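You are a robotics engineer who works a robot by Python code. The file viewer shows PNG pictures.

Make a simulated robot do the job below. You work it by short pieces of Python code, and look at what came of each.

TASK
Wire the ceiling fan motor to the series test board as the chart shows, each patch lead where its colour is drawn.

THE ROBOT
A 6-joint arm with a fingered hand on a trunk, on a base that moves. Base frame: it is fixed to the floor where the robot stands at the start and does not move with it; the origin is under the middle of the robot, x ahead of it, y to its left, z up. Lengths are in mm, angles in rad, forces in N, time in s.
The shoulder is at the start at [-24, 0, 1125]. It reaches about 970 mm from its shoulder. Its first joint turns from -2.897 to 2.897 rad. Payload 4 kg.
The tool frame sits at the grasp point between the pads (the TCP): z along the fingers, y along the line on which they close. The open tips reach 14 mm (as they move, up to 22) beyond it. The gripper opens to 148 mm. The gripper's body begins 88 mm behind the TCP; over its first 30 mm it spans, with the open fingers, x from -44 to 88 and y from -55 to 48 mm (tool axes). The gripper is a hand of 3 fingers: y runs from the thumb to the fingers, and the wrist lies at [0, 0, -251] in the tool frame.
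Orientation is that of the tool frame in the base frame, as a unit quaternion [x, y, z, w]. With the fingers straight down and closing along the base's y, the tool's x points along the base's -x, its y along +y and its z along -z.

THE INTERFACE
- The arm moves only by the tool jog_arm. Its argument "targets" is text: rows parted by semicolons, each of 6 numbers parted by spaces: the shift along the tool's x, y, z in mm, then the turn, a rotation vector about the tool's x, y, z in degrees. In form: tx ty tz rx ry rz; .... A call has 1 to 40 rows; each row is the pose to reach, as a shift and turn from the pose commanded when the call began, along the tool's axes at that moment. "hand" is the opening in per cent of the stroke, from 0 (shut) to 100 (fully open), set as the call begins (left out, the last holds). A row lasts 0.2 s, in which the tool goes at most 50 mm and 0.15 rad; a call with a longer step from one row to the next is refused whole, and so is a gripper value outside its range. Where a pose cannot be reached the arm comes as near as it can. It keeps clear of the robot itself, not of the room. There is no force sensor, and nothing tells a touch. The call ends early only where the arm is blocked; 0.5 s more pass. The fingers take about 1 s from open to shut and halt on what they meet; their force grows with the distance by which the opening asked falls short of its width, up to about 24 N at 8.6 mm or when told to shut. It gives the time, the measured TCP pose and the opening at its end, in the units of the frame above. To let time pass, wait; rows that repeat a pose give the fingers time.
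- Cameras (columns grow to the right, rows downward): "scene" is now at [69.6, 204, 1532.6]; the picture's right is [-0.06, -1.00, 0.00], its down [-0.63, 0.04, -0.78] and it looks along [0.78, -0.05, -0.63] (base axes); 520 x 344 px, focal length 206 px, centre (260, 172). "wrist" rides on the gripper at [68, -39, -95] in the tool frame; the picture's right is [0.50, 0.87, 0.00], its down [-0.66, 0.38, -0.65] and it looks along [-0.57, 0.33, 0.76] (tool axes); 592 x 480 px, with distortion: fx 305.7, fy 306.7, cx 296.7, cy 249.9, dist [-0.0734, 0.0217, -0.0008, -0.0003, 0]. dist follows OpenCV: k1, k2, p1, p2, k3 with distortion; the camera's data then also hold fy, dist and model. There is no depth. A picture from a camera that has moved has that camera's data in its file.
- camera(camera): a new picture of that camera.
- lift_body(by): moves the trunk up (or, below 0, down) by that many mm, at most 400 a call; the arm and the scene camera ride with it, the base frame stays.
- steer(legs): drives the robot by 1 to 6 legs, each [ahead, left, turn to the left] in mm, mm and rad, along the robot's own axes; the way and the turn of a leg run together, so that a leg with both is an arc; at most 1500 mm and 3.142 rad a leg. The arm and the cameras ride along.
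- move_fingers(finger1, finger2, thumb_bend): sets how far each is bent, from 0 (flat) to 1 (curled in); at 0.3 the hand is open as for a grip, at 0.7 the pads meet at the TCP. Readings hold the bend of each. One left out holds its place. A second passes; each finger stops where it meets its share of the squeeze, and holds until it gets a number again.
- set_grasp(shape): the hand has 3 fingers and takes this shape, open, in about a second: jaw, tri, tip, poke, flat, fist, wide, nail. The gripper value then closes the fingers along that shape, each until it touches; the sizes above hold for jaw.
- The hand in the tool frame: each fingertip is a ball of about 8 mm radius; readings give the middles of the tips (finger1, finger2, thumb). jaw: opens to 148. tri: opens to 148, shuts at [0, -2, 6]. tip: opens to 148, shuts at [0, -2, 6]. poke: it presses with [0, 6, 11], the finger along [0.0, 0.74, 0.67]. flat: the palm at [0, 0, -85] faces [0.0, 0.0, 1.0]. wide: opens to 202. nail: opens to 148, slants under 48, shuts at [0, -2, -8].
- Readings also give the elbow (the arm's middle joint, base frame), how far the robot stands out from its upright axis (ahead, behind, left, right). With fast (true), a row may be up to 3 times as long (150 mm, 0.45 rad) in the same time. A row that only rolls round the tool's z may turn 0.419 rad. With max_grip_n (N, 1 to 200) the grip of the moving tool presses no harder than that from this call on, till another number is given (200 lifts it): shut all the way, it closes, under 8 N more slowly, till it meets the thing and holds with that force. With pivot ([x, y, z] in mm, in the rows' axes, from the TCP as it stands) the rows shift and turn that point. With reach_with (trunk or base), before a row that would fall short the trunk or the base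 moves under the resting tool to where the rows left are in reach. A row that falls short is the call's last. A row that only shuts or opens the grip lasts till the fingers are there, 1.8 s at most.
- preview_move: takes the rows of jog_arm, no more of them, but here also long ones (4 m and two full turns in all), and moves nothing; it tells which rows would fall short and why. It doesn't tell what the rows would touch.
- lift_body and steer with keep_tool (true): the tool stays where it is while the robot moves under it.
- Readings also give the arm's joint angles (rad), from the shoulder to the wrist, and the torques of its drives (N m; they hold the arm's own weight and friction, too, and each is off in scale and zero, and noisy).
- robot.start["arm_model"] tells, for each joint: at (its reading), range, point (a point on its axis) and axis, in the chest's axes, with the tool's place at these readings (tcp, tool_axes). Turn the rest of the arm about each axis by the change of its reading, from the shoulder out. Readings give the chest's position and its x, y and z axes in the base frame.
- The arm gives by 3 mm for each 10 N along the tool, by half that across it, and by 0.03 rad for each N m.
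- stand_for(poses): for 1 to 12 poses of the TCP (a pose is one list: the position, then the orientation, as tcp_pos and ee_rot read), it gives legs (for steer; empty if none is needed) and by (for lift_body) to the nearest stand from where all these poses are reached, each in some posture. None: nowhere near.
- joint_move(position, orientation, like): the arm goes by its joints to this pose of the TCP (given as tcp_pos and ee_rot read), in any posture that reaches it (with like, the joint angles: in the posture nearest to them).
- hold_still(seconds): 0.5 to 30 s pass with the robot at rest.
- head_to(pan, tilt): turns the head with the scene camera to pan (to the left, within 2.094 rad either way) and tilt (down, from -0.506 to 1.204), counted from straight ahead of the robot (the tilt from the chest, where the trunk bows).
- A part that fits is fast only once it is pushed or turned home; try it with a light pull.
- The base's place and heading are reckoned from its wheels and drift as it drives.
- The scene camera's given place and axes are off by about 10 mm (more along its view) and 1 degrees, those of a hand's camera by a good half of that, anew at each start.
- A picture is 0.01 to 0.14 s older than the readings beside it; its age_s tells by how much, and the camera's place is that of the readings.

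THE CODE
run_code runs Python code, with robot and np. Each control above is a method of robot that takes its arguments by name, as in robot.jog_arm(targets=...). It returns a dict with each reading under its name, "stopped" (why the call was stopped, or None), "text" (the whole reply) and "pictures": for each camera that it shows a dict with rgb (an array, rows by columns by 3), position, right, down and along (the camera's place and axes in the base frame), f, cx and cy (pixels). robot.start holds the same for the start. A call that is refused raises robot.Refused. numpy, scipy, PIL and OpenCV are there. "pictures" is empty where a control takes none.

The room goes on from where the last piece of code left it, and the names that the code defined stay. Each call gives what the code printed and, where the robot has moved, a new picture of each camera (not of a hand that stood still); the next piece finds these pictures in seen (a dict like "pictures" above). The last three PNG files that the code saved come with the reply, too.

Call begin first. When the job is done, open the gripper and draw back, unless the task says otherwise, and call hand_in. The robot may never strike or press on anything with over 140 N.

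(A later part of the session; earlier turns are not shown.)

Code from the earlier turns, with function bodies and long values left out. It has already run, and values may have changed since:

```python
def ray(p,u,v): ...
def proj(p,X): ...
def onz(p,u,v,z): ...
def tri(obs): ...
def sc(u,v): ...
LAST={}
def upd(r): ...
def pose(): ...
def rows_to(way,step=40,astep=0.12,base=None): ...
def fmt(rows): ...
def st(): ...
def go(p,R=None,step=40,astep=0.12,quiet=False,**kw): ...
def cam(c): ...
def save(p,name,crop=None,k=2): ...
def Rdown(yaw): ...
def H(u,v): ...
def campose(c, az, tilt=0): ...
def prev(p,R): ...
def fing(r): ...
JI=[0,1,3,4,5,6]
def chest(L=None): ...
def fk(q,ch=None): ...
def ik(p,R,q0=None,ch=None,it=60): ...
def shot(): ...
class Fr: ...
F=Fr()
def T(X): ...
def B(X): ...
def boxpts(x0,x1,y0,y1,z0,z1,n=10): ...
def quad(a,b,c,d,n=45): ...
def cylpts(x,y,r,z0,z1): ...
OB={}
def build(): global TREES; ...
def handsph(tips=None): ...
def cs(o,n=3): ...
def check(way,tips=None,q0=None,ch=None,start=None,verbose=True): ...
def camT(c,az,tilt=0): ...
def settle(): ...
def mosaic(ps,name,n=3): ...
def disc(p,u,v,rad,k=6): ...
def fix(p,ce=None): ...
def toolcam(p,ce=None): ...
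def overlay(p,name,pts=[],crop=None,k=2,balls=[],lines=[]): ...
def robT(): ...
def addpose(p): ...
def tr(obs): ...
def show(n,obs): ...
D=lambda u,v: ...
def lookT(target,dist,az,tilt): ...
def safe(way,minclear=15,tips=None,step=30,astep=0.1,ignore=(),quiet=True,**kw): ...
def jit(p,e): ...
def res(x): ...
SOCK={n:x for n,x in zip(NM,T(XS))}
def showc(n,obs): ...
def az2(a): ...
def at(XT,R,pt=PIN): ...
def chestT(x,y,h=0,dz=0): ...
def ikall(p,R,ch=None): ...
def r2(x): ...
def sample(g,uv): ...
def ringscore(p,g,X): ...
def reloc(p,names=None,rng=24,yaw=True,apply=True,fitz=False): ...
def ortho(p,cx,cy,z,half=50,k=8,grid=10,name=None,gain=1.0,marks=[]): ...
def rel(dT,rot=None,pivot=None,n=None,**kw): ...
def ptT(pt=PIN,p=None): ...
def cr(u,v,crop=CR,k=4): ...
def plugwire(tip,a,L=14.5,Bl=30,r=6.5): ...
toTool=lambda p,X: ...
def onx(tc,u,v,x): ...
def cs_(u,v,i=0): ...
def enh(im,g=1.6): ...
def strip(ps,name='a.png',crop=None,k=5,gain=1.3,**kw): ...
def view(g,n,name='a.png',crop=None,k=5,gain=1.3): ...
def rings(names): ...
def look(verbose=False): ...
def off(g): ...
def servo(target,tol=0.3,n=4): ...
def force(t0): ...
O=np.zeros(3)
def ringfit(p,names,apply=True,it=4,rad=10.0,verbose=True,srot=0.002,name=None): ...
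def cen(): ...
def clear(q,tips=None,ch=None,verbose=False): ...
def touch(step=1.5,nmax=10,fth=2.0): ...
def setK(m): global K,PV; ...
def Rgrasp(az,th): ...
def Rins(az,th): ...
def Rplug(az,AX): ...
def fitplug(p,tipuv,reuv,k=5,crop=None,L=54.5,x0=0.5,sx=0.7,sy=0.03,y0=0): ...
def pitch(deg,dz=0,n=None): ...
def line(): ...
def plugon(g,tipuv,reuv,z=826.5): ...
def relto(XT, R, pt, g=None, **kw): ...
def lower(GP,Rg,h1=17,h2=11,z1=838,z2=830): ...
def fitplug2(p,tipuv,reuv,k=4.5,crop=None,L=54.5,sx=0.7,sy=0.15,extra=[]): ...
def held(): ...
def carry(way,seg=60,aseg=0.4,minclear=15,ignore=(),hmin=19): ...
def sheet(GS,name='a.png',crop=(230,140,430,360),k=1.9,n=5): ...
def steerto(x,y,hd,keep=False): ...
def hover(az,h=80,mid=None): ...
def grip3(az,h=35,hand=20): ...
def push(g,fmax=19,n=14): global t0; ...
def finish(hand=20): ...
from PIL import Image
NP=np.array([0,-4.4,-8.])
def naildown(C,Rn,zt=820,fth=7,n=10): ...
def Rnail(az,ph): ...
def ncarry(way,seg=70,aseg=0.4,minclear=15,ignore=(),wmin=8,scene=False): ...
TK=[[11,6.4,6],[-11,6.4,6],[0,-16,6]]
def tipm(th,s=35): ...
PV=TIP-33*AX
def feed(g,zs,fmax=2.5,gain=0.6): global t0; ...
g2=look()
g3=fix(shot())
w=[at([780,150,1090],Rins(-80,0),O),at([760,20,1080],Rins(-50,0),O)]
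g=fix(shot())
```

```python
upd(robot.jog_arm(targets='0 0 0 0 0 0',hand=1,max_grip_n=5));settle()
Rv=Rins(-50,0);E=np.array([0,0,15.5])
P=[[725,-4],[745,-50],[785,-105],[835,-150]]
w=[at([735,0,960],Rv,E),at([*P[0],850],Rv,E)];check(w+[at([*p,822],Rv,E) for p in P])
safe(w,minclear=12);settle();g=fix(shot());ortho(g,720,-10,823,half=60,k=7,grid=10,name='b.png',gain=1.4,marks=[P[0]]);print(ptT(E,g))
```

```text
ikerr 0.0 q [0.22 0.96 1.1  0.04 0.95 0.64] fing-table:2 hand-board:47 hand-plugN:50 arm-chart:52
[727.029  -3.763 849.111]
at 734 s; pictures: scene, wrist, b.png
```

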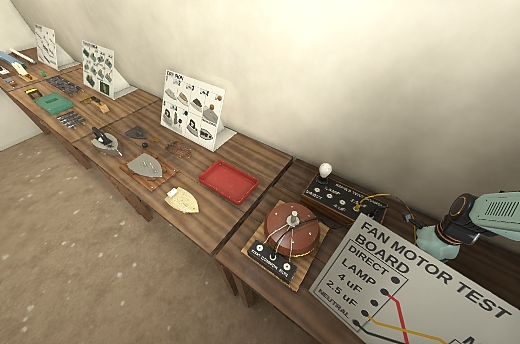

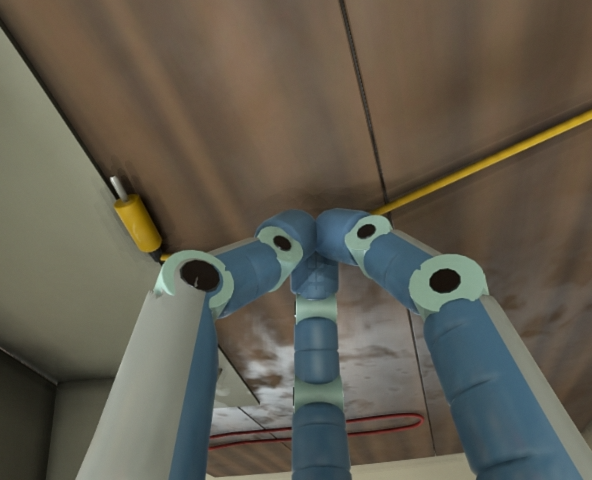

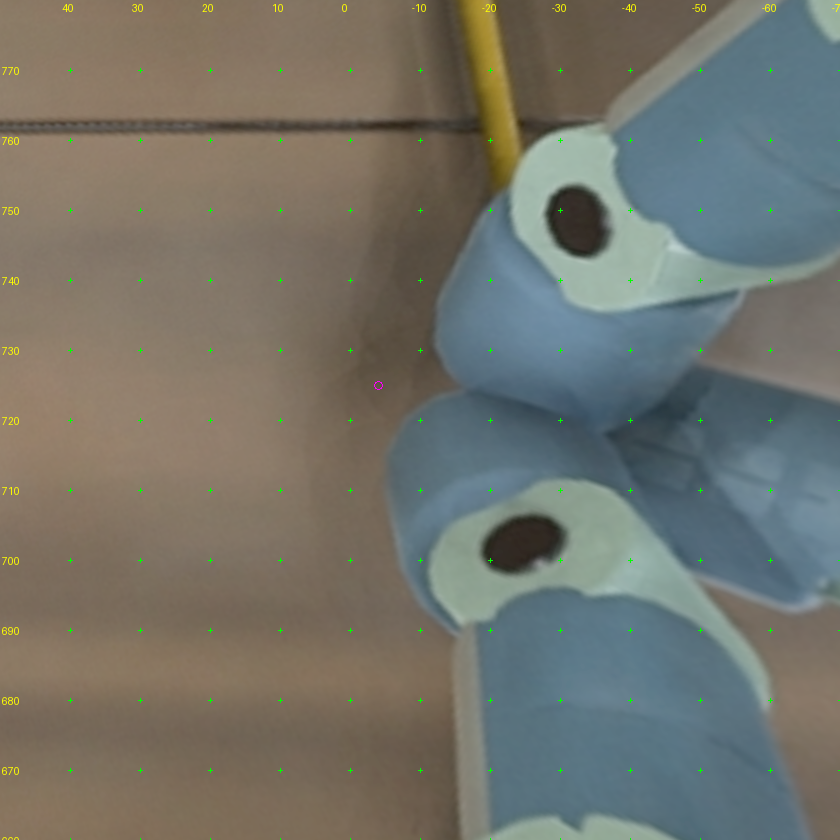

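```python
relto([*P[0],828],Rv,E);settle();relto([*P[0],821.5],Rv,E);settle();GS=[fix(shot())];t0=np.array(LAST['joint torques']);print(ptT(E,GS[-1]))
for p in P[1:]:
    relto([*p,821.3],Rv,E,n=6);settle();GS.append(fix(shot()));print(ptT(E,GS[-1]).round(1),force(t0))
rel([0,10,90]);settle();g=fix(shot());GS.append(g)
sheet(GS,crop=(0,0,592,400),k=0.85,n=3);ortho(g,790,-90,824,half=150,k=3,grid=20,name='b.png',gain=1.4)
```

```text
[725.836  -3.034 821.231]
[745.1 -49.1 824. ] [-0.   0.2 -1.2]
[ 785.5 -103.8  819.4] [-0.1  1.1 -1. ]
[ 832.4 -151.1  821. ] [ 0.5  0.3 -6. ]
at 745 s; pictures: scene, wrist, a.png, b.png
```

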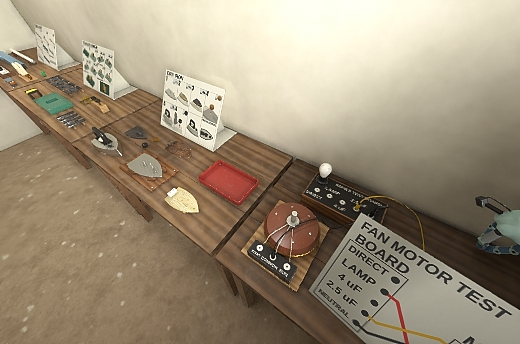

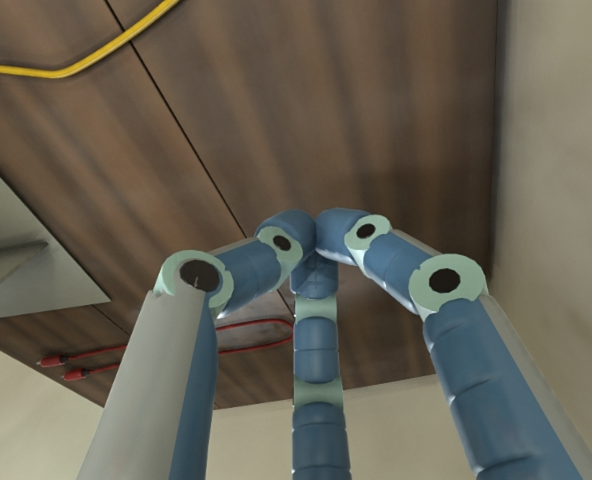

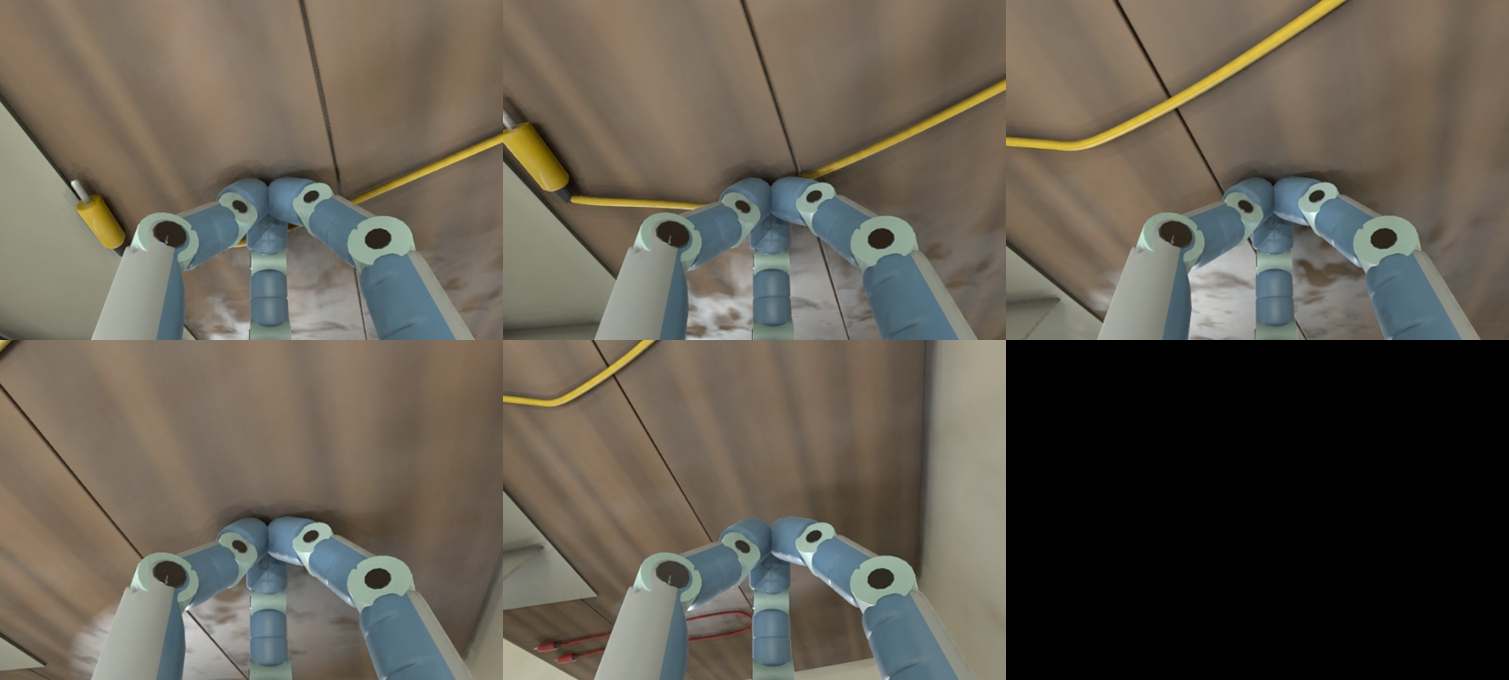

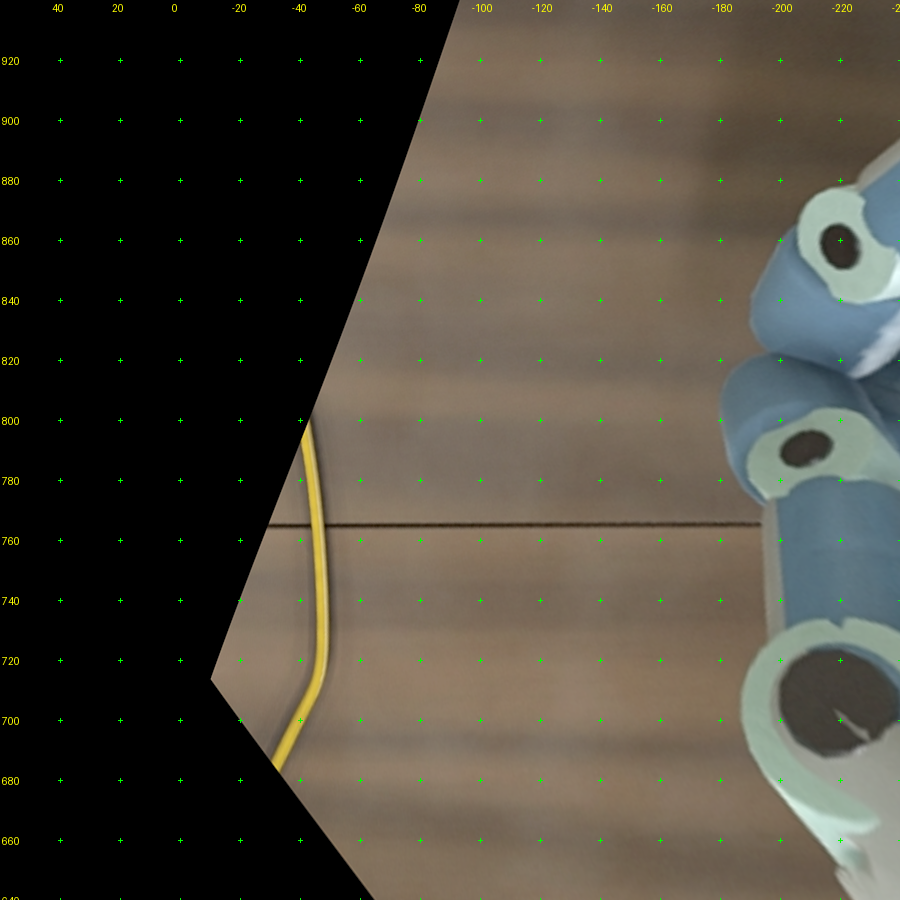

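```python
Rv=Rins(-90,0);EJ=np.array([0,-2.,15.5])
upd(robot.jog_arm(targets='0 0 0 0 0 0',hand=14,max_grip_n=10))
w=[at([750,-47,900],Rv,EJ),at([742,-47,845],Rv,EJ)];check(w+[at([742,-47,820],Rv,EJ),at([850,-80,825],Rv,EJ)]);safe(w,minclear=12);settle();g=fix(shot());print(ptT(EJ,g))
ortho(g,720,-30,822.3,half=100,k=4.5,grid=10,name='b.png',gain=1.4,marks=[[742,-47]])
```

```text
ikerr 0.0 q [0.11 0.97 1.07 0.02 0.96 1.46] fing-table:1 hand-backwall:14 arm-backwall:48 fing-backwall:59
[743.104 -52.136 843.422]
at 750 s; pictures: scene, wrist, b.png
```

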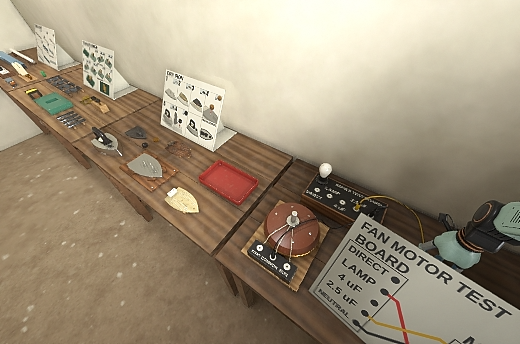

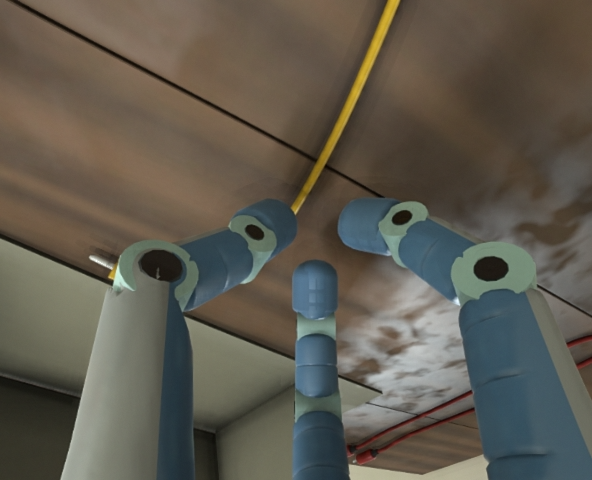

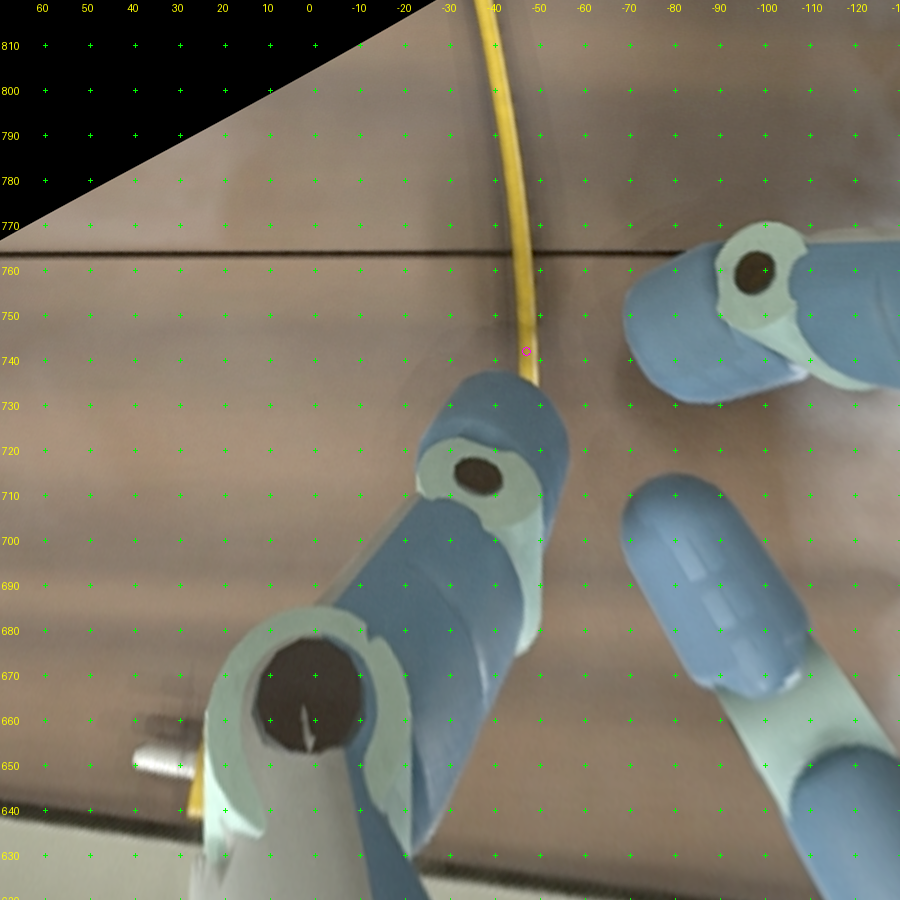

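```python
def downto(XY,R,pt,zt=820,fth=4,n=8,z0=4):
    relto([*XY[:2],zt+z0+8],R,pt);settle();relto([*XY[:2],zt+z0],R,pt);settle();t0=np.array(LAST['joint torques'])
    for i in range(n):
        rel([0,0,-1.5]);f=force(t0);g=fix(shot());print(ptT(pt,g).round(1),f)
        if f[2]>fth and i>0: break
    return g
g=downto([742,-47.5],Rv,EJ)
upd(robot.jog_arm(targets='0 0 0 0 0 0',hand=0,max_grip_n=8));line();GS=[g,fix(shot())]
rel([0,0,6]);GS.append(fix(shot()))
for d in ([30,-10,0],[35,-15,0],[35,-15,0]):
    rel(d,n=4);GS.append(fix(shot()));print(ptT(EJ).round(),LAST['grip_width'])
sheet(GS,crop=(0,0,592,400),k=0.85,n=3)
```

```text
[742.  -46.  823.2] [ 0.2  0.5 -0.3]
[741.8 -46.  823. ] [-0.2  0.   0.4]
[741.4 -46.1 820.2] [-0.3  0.   0.2]
[742.4 -46.4 819.2] [-0.3  0.1  2.8]
[742.5 -46.6 819. ] [ 0.6 -0.2  2.3]
[742.4 -46.8 818.7] [-1.2  1.3  7.9]
[742.7 -51.5 821.8] w 5.6 [[9.8, 6.5, 6.0], [-8.8, 5.9, 6.3], [-0.4, -9.9, 6.2]] [0.68, 0.68, 0.69] [0.44, -17.67, 0.4, -3.73, -0.2, -0.34, 0.12]
[772. -55. 823.] 0.0
[808. -71. 824.] 0.0
[841. -84. 822.] 0.0
at 761 s; pictures: scene, wrist, a.png
```

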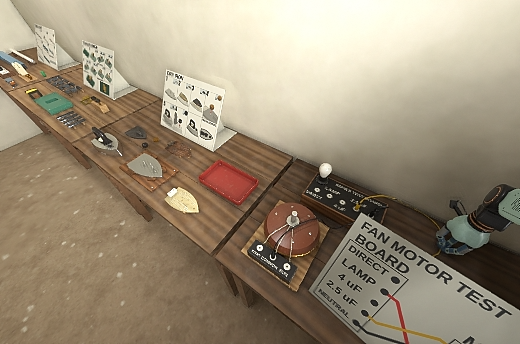

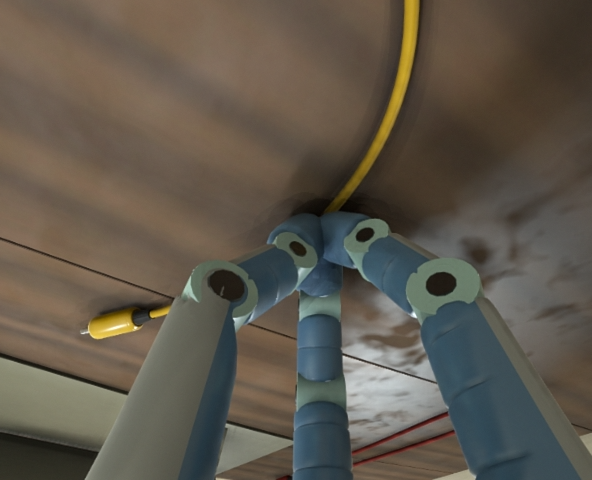

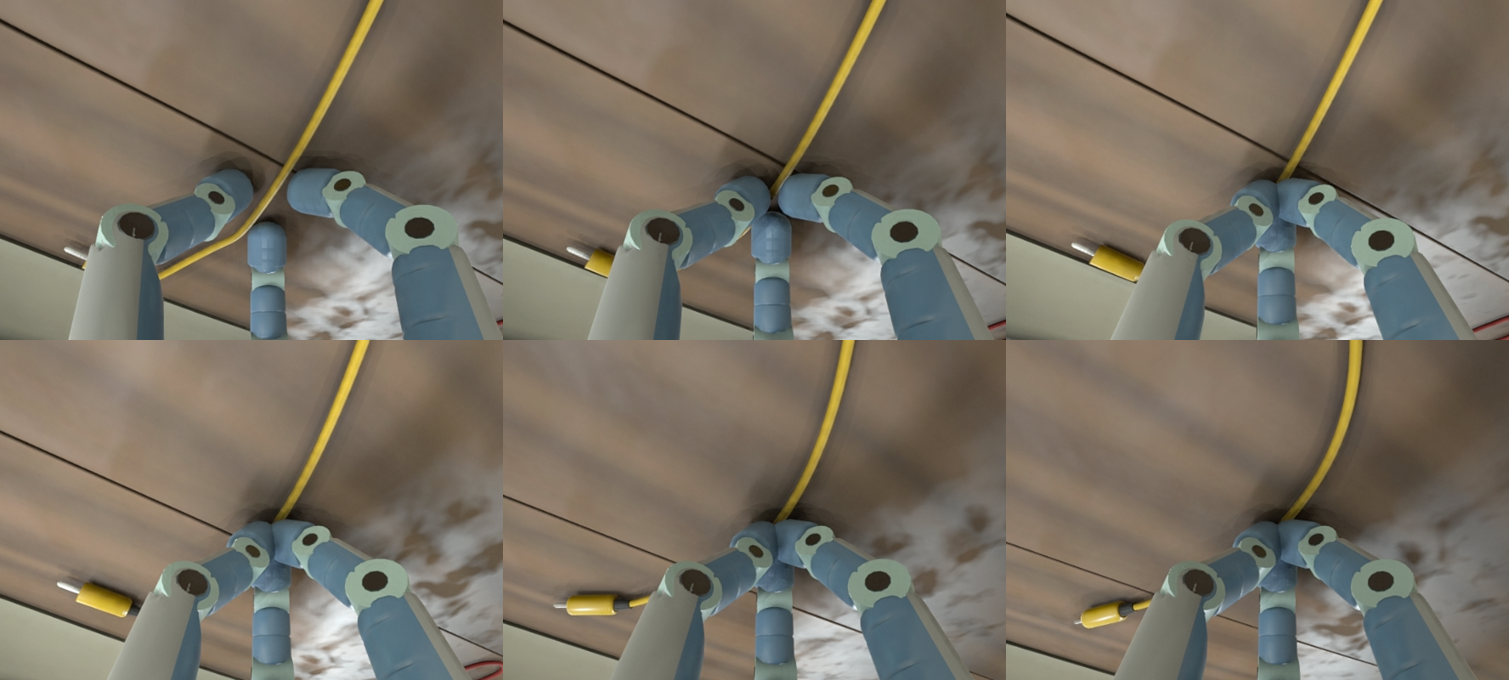

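```python
check([at([825,-140,823],Rins(-120,0),EJ),at([805,-205,823],Rins(-145,0),EJ)]);GS=[]
for p,a in (([835,-110],-105),([825,-140],-120),([815,-172],-133),([805,-205],-145)):
    relto([*p,823.5],Rins(a,0),EJ,n=5);GS.append(fix(shot()));print(ptT(EJ).round(),LAST['grip_width'])
upd(robot.jog_arm(targets='0 0 0 0 0 0',hand=18));rel([0,0,60]);safe([at([780,-110,930],Rins(-60,0),EJ)],minclear=15);settle();g=fix(shot())
sheet(GS,crop=(0,0,592,400),k=0.85,n=2);ortho(g,790,-110,825,half=110,k=4.5,grid=10,name='b.png',gain=1.4)
```

```text
ikerr 0.0 q [0.32 0.93 1.19 0.05 0.89 2.19] fing-table:1 hand-backwall:22 arm-backwall:59 fing-backwall:74
[ 837. -110.  824.] 0.0
[ 825. -138.  824.] 0.0
[ 815. -168.  824.] 0.0
[ 805. -204.  825.] 0.0
at 774 s; pictures: scene, wrist, a.png, b.png
```

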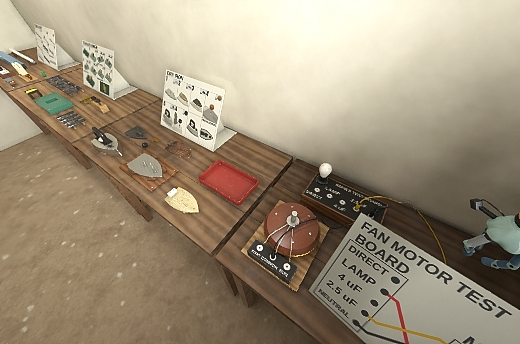

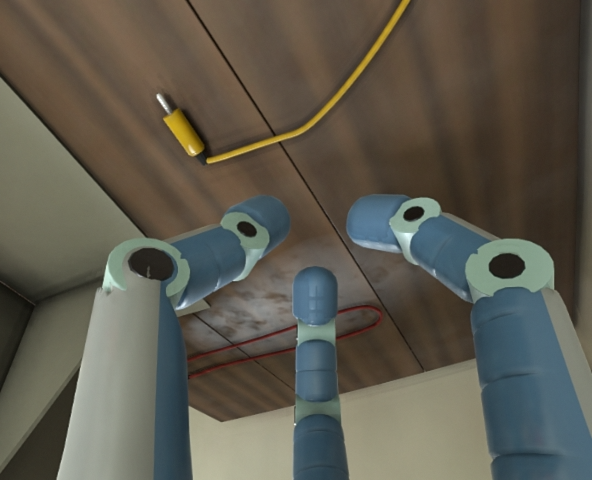

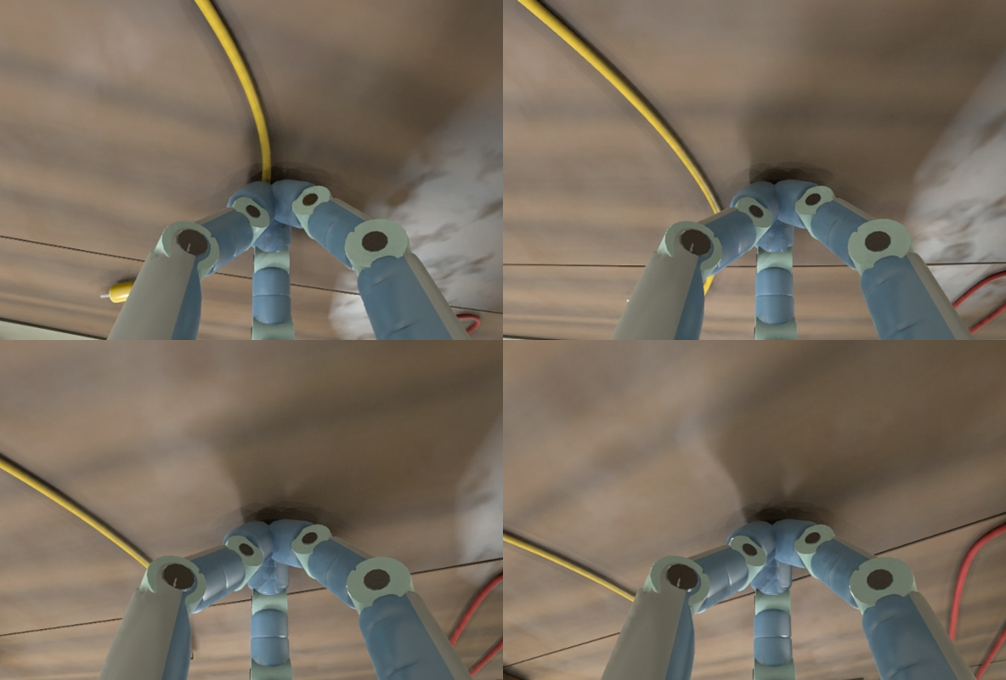

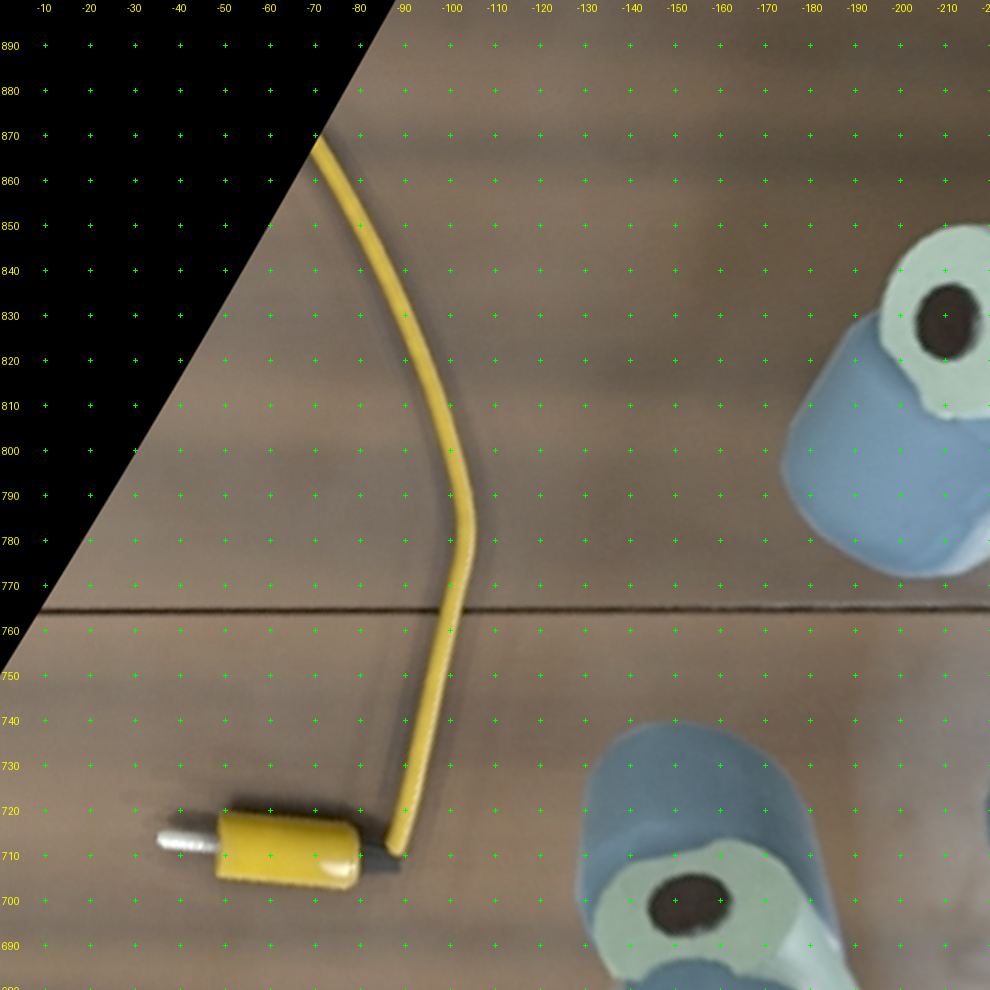

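```python
tpA=np.array([713.5,-35.2,826.5]);azA=85.7
GP=tpA-27*az2(azA)
for base in ((222,-15,0),(224,-100,0),(224,-190,0)):
    ch=chestT(*base);print(base)
    for th in (40,50):
        p,R=at(GP,Rgrasp(azA,th),PV)
        for q in ikall(p,R,ch)[:1]: print('  pick',th,q[JI].round(2),cs([x for x in clear(q,TK,ch) if x[1:]!=('fing','table')]))
    p,R=at(tpA-29.5*az2(azA)+[0,0,5],Rnail(azA,0),NP)
    for q in ikall(p,R,ch)[:1]: print('  nail',q[JI].round(2),cs([x for x in clear(q,TK,ch) if x[1:]!=('fing','table')]))
upd(robot.hold_still(seconds=2));g=fix(shot());ortho(g,720,-70,826.5,half=50,k=8,grid=10,name='b.png',gain=1.4)
```

```text
(222, -15, 0)
  pick 40 [0.44 0.94 1.54 0.94 1.19 0.53] arm-chart:13 fing-chart:39 hand-table:48
  pick 50 [0.39 0.85 1.61 0.86 1.03 0.61] arm-chart:26 fing-chart:42 hand-table:64
  nail [ 0.09  0.71  1.73  0.02  0.57 -0.03] fing-chart:43 arm-chart:44 hand-chart:63
(224, -100, 0)
  pick 40 [0.3  0.88 1.68 1.07 1.08 0.5 ] arm-chart:21 fing-chart:39 hand-table:48
  pick 50 [0.24 0.8  1.73 0.98 0.91 0.61] arm-chart:31 fing-chart:42 hand-table:64
  nail [-0.07  0.71  1.74 -0.02  0.56  0.16] fing-chart:43 arm-chart:45 hand-chart:63
(224, -190, 0)
  pick 40 [0.13 0.85 1.76 1.21 0.98 0.5 ] arm-chart:28 fing-chart:39 hand-table:48
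  pick 50 [0.07 0.77 1.79 1.1  0.82 0.64] arm-chart:34 fing-chart:42 hand-table:64
  nail [-0.24  0.73  1.69 -0.06  0.59  0.36] fing-chart:43 arm-chart:44 hand-chart:63
at 776 s; pictures: scene, wrist, b.png
```

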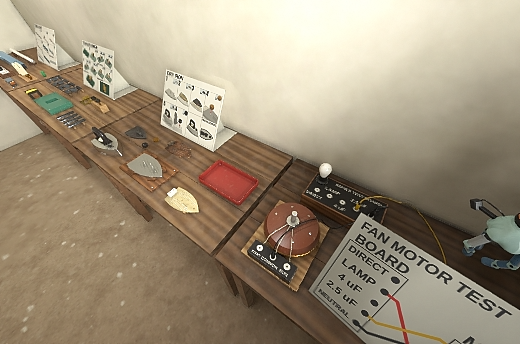

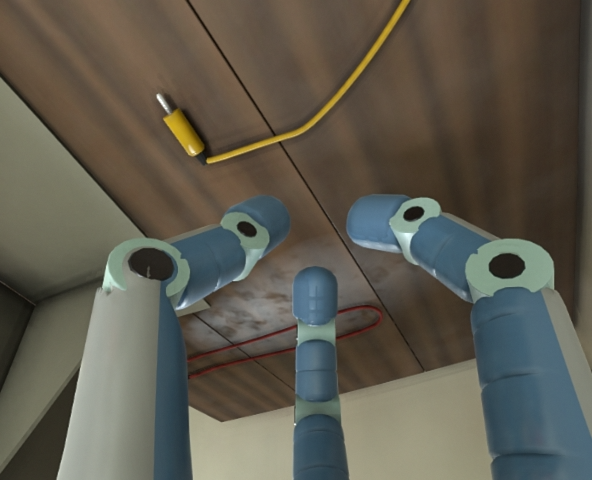

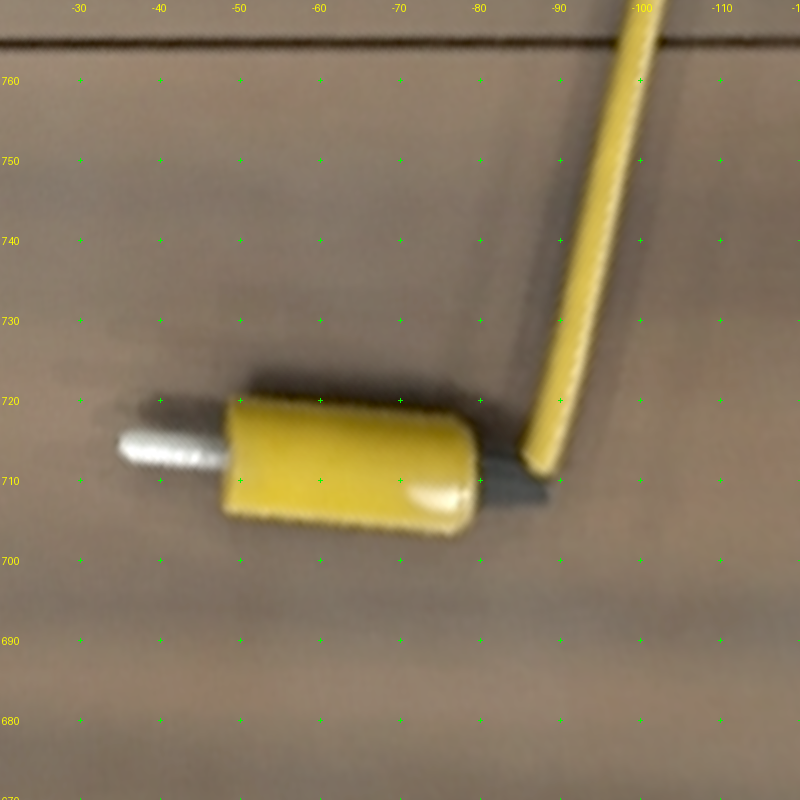

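```python
steerto(224,-110,0,keep=True);setK(0);F.t[2]=0
w=[at([750,-85,920],Rgrasp(92,60),PV),at([716,-64,870],Rgrasp(88,44),PV)]
check(w+[at(GP,Rgrasp(88,43),PV)]);safe(w,minclear=15,hand=20);settle();g=fix(shot());print(ptT(PV,g));ortho(g,715,-62,826.5,half=50,k=9,name='b.png',gain=1.3)
```

```text
(array([ 222.26 , -108.658]), np.float64(0.39496959138582)) None
ikerr 0.0 q [0.27 0.85 1.68 1.02 1.04 0.54] fing-table:-0 arm-chart:30 fing-chart:41 hand-table:53
[717.468 -66.067 868.708]
at 782 s; pictures: scene, wrist, b.png
```

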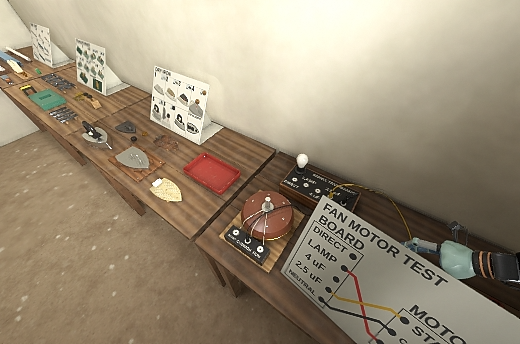

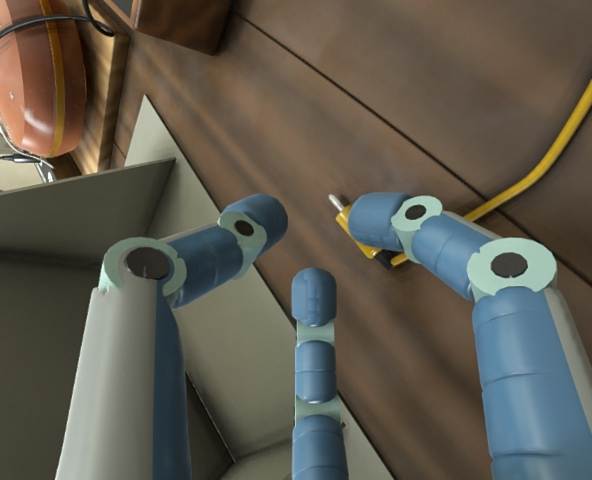

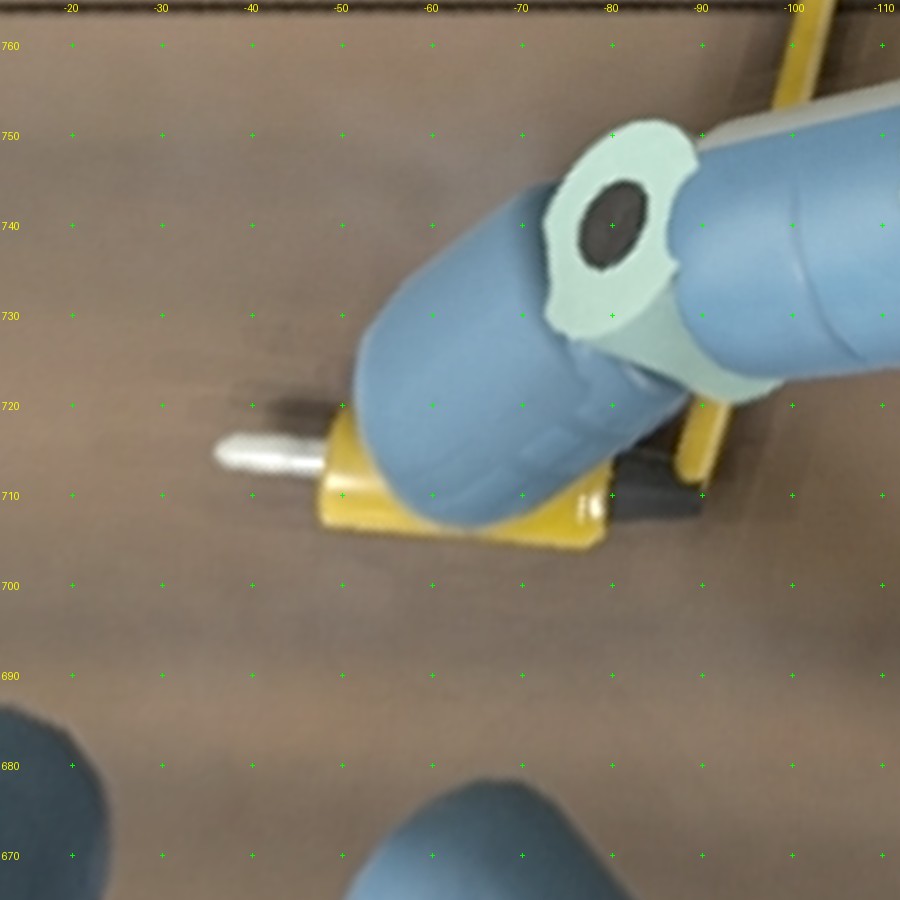

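```python
az=86.3;GP=np.array([715,-35.7,826.5])-26.5*az2(85.8);Rg=Rgrasp(az,42);check([at(GP,Rg,PV)])
g1=lower(GP,Rg)
strip([g1],crop=(230,140,430,340),k=5)
```

```text
ikerr 0.0 q [0.28 0.86 1.69 1.05 1.04 0.52] fing-table:-1 arm-chart:26 fing-chart:41 hand-table:51
[712.531 -61.064 828.267]
[712.6 -61.8 827.2] [-0.5 -0.3  0.5] df 0.0
[713.7 -61.9 826.4] [ 0.2 -0.3  0.4] df 0.0
[712.7 -62.6 824. ] [ 0.1 -0.4  1.9] df 1.4
[712.6 -62.7 823.6] [0.1 0.3 3.8] df 1.4
[712.6 -62.7 823.6] w 15.9 [[13.7, 7.0, 6.5], [-14.1, 6.9, 5.8], [-0.1, -16.0, 6.3]] [0.66, 0.66, 0.66] [1.11, -19.8, 0.29, -3.93, 0.04, 0.16, 0.05]
[712.391 -62.813 823.863]
at 788 s; pictures: scene, wrist, a.png
```

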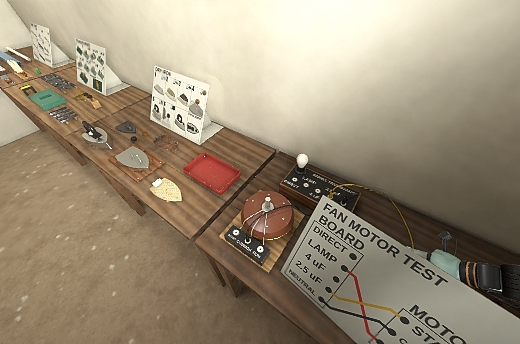

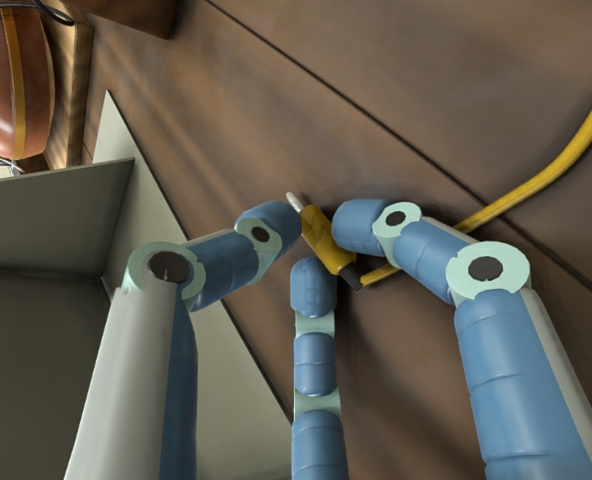

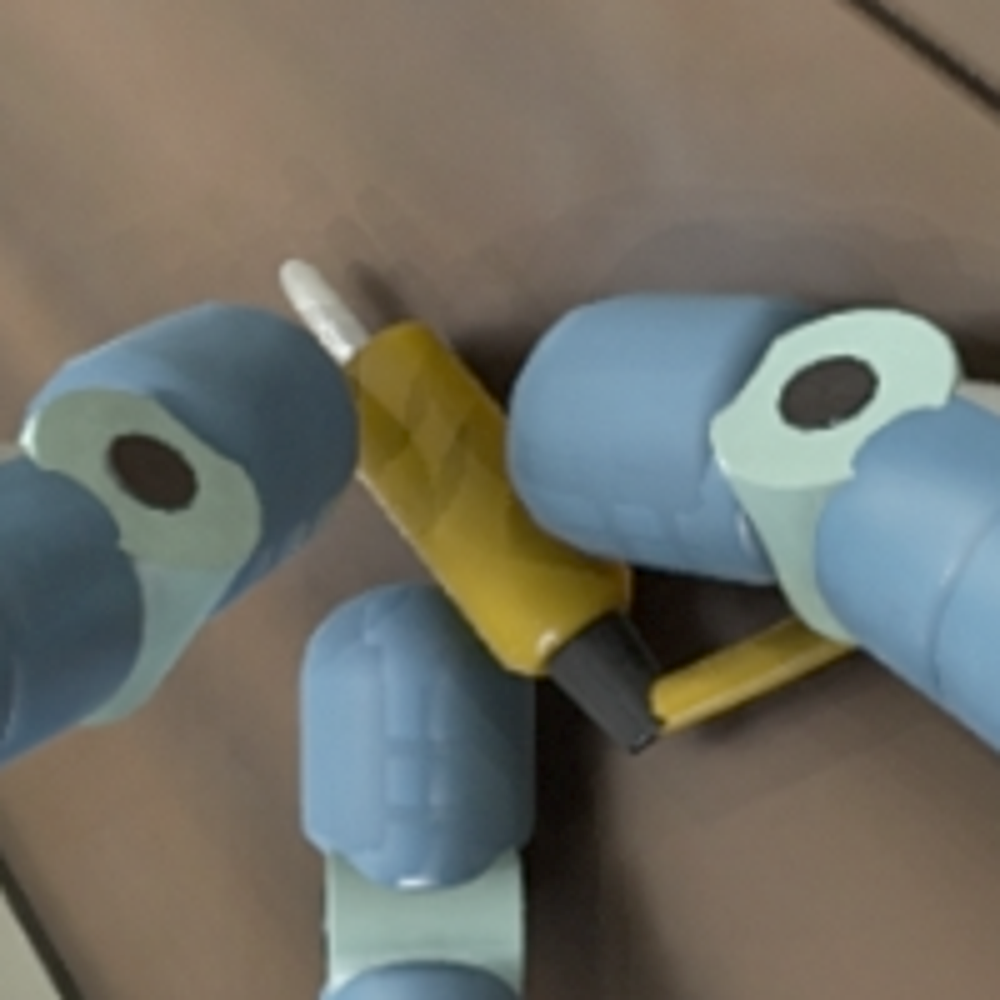

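```python
upd(robot.jog_arm(targets='0 0 0 0 0 0',max_grip_n=20));upd(robot.move_fingers(finger1=0.8,finger2=0.8));line();g2=fix(shot())
rel([4,0,20],n=3);settle();line();g3=fix(shot());print(held())
strip([g2,g3],k=4.5)
```

```text
[712.9 -61.7 824.3] w 8.4 [[12.0, 5.0, 3.4], [-11.9, 5.8, 4.6], [-0.1, -16.0, 6.3]] [0.69, 0.68, 0.66] [0.59, -22.14, 0.23, -4.12, 0.37, 0.73, 0.09]
[716.5 -61.  844.7] w 8.4 [[12.0, 5.0, 3.4], [-12.4, 3.9, 5.2], [-0.1, -16.0, 6.3]] [0.69, 0.68, 0.66] [0.54, -21.6, 0.28, -4.41, 0.41, 0.7, 0.08]
24.491018761987014
at 791 s; pictures: scene, wrist, a.png
```

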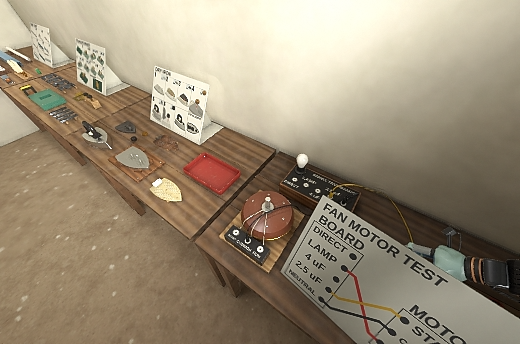

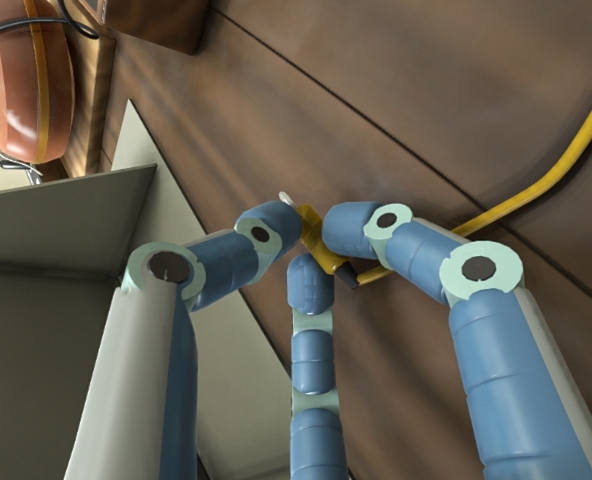

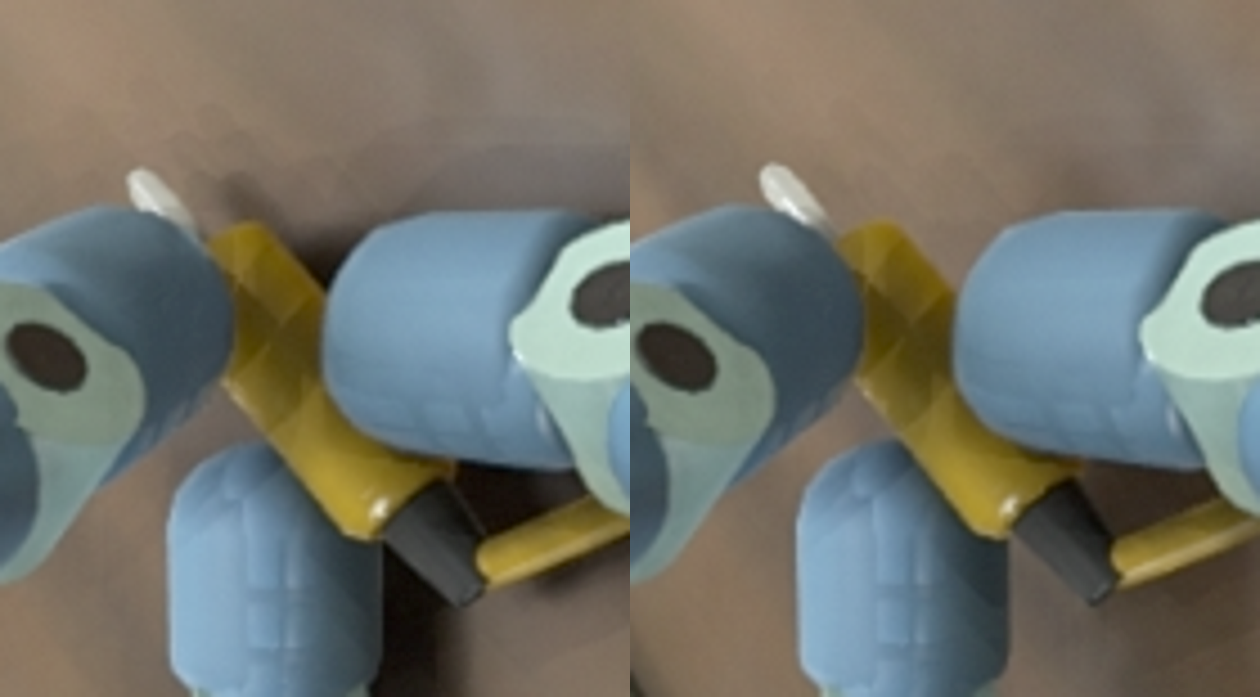

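```python
TIP,AX=fitplug2(g3,(766-630,168),(1110-630,591));PV=TIP-33*AX
for base in ((20,180,0),(20,230,0),(60,180,0),(-20,260,0),(20,120,0)):
    ch=chestT(*base);print(base)
    for nm,(p,R) in dict(ins=at(SOCK['START']-[0,0,5],Rplug(-45,AX),TIP),ins55=at(SOCK['START']-[0,0,5],Rplug(-58,AX),TIP),vert=at(SOCK['START']+[0,0,27],Rins(-58,0),O),mid=at([650,360,1060],Rins(-45,40),PV)).items():
        qs=[q for q in ikall(p,R,ch) if q[5]>0]
        for q in qs[:1]: print('  ',nm,q[JI].round(2),cs(clear(q,TK,ch),4))
W=[at([760,-40,900],Rgrasp(100,60),PV),at([750,50,1000],Rgrasp(125,95),PV),at([738,190,1045],Rgrasp(135,120),PV)]
check(W)
```

```text
tip [  0.936 -18.164  31.954] axis [ 0.03  -0.688  0.725] theta 43.5 skew 1.7 res [ 0.   0.  -0.  -0.  -0.   0.2] dist [12.5 12.5 16.1] pinch 35.6 from tip
(20, 180, 0)
   ins [-0.79  0.7   1.81 -1.13  0.98  2.44] fing-motor:8 fing-plugC:27 fing-table:58 hand-motor:82
   ins55 [-0.78  0.77  1.64 -0.95  1.12  2.43] fing-motor:8 fing-plugC:30 fing-table:58 hand-motor:83
   vert [-0.45  0.59  1.71 -0.09  0.72  1.52] fing-motor:2 fing-plugC:8 fing-table:64 hand-plugC:64
   mid [-0.53  0.65  1.25 -0.86  1.1   1.7 ] fing-motor:79 fing-chart:139 hand-motor:144 fing-bulb:163
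(20, 230, 0)
   ins [-0.71  0.64  1.94 -1.23  0.92  2.5 ] fing-motor:8 fing-plugC:27 fing-table:58 hand-motor:82
   ins55 [-0.71  0.71  1.78 -1.02  1.05  2.47] fing-motor:8 fing-plugC:30 fing-table:58 hand-motor:83
   vert [-0.36  0.55  1.79 -0.07  0.68  1.42] fing-motor:2 fing-plugC:8 fing-table:63 hand-plugC:64
   mid [-0.46  0.58  1.36 -0.88  1.01  1.69] fing-motor:79 fing-chart:139 hand-motor:144 fing-bulb:163
(60, 180, 0)
   ins [-0.85  0.67  1.91 -1.13  0.99  2.53] fing-motor:8 fing-plugC:27 fing-table:58 hand-motor:82
   ins55 [-0.83  0.73  1.76 -0.95  1.11  2.52] fing-motor:8 fing-plugC:30 fing-table:58 hand-motor:83
   vert [-0.48  0.53  1.85 -0.1   0.65  1.57] fing-motor:2 fing-plugC:8 fing-table:63 hand-plugC:64
   mid [-0.57  0.56  1.42 -0.89  1.07  1.8 ] fing-motor:79 fing-chart:139 hand-motor:144 fing-bulb:163
(-20, 260, 0)
   ins [-0.61  0.65  1.89 -1.27  0.88  2.43] fing-motor:8 fing-plugC:27 fing-table:58 hand-motor:82
   ins55 [-0.61  0.72  1.73 -1.06  1.02  2.4 ] fing-motor:8 fing-plugC:30 fing-table:58 hand-motor:83
   vert [-0.28  0.6   1.67 -0.05  0.74  1.33] fing-motor:2 fing-plugC:8 fing-table:63 hand-plugC:64
   mid [-0.38  0.65  1.23 -0.84  1.    1.58] fing-motor:79 fing-chart:139 hand-motor:144 fing-bulb:163
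(20, 120, 0)
   ins [-0.86  0.79  1.63 -1.03  1.07  2.37] fing-motor:8 fing-plugC:27 fing-table:58 hand-motor:82
   ins55 [-0.85  0.86  1.45 -0.88  1.23  2.38] fing-motor:8 fing-plugC:30 fing-table:58 hand-motor:83
   vert [-0.55  0.66  1.59 -0.1   0.78  1.62] fing-motor:2 fing-plugC:8 fing-table:63 hand-plugC:64
   mid [-0.61  0.76  1.06 -0.83  1.21  1.69] fing-motor:79 fing-chart:139 hand-motor:144 fing-bulb:163
ikerr 0.0 q [-0.74  0.59  1.35 -0.67  1.18  1.82] fing-table:40 fing-plugN:55 arm-chart:61 hand-chart:62
at 791 s; pictures: none, as the robot has not moved
```

```python
GS=carry(W,seg=90,aseg=0.5,minclear=15);line()
sheet(GS,crop=(200,100,520,400),k=0.95,n=5)
s=cam('scene');Image.fromarray(enh(overlay(s,None,crop=(230,100,470,300),k=4),1.3)).save('c.png')
```

```text
ikerr 0.0 q [-0.74  0.59  1.35 -0.67  1.18  1.82] fing-table:40 fing-plugN:55 arm-chart:61 hand-chart:62
[755.  -9. 890.] 24.5 | [746.  31. 931.] 24.5 | [740.  66. 974.] 24.5 | [734. 133. 991.] 24.5 | [ 735.  194. 1015.] 24.5 | 
[ 739.6  188.1 1047.3] w 8.5 [[12.0, 5.0, 3.4], [-12.4, 3.9, 5.2], [-0.1, -16.0, 6.3]] [0.69, 0.68, 0.66] [-1.57, -21.83, 0.29, -7.02, -0.57, -0.04, 0.13]
at 800 s; pictures: scene, wrist, a.png, c.png
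```

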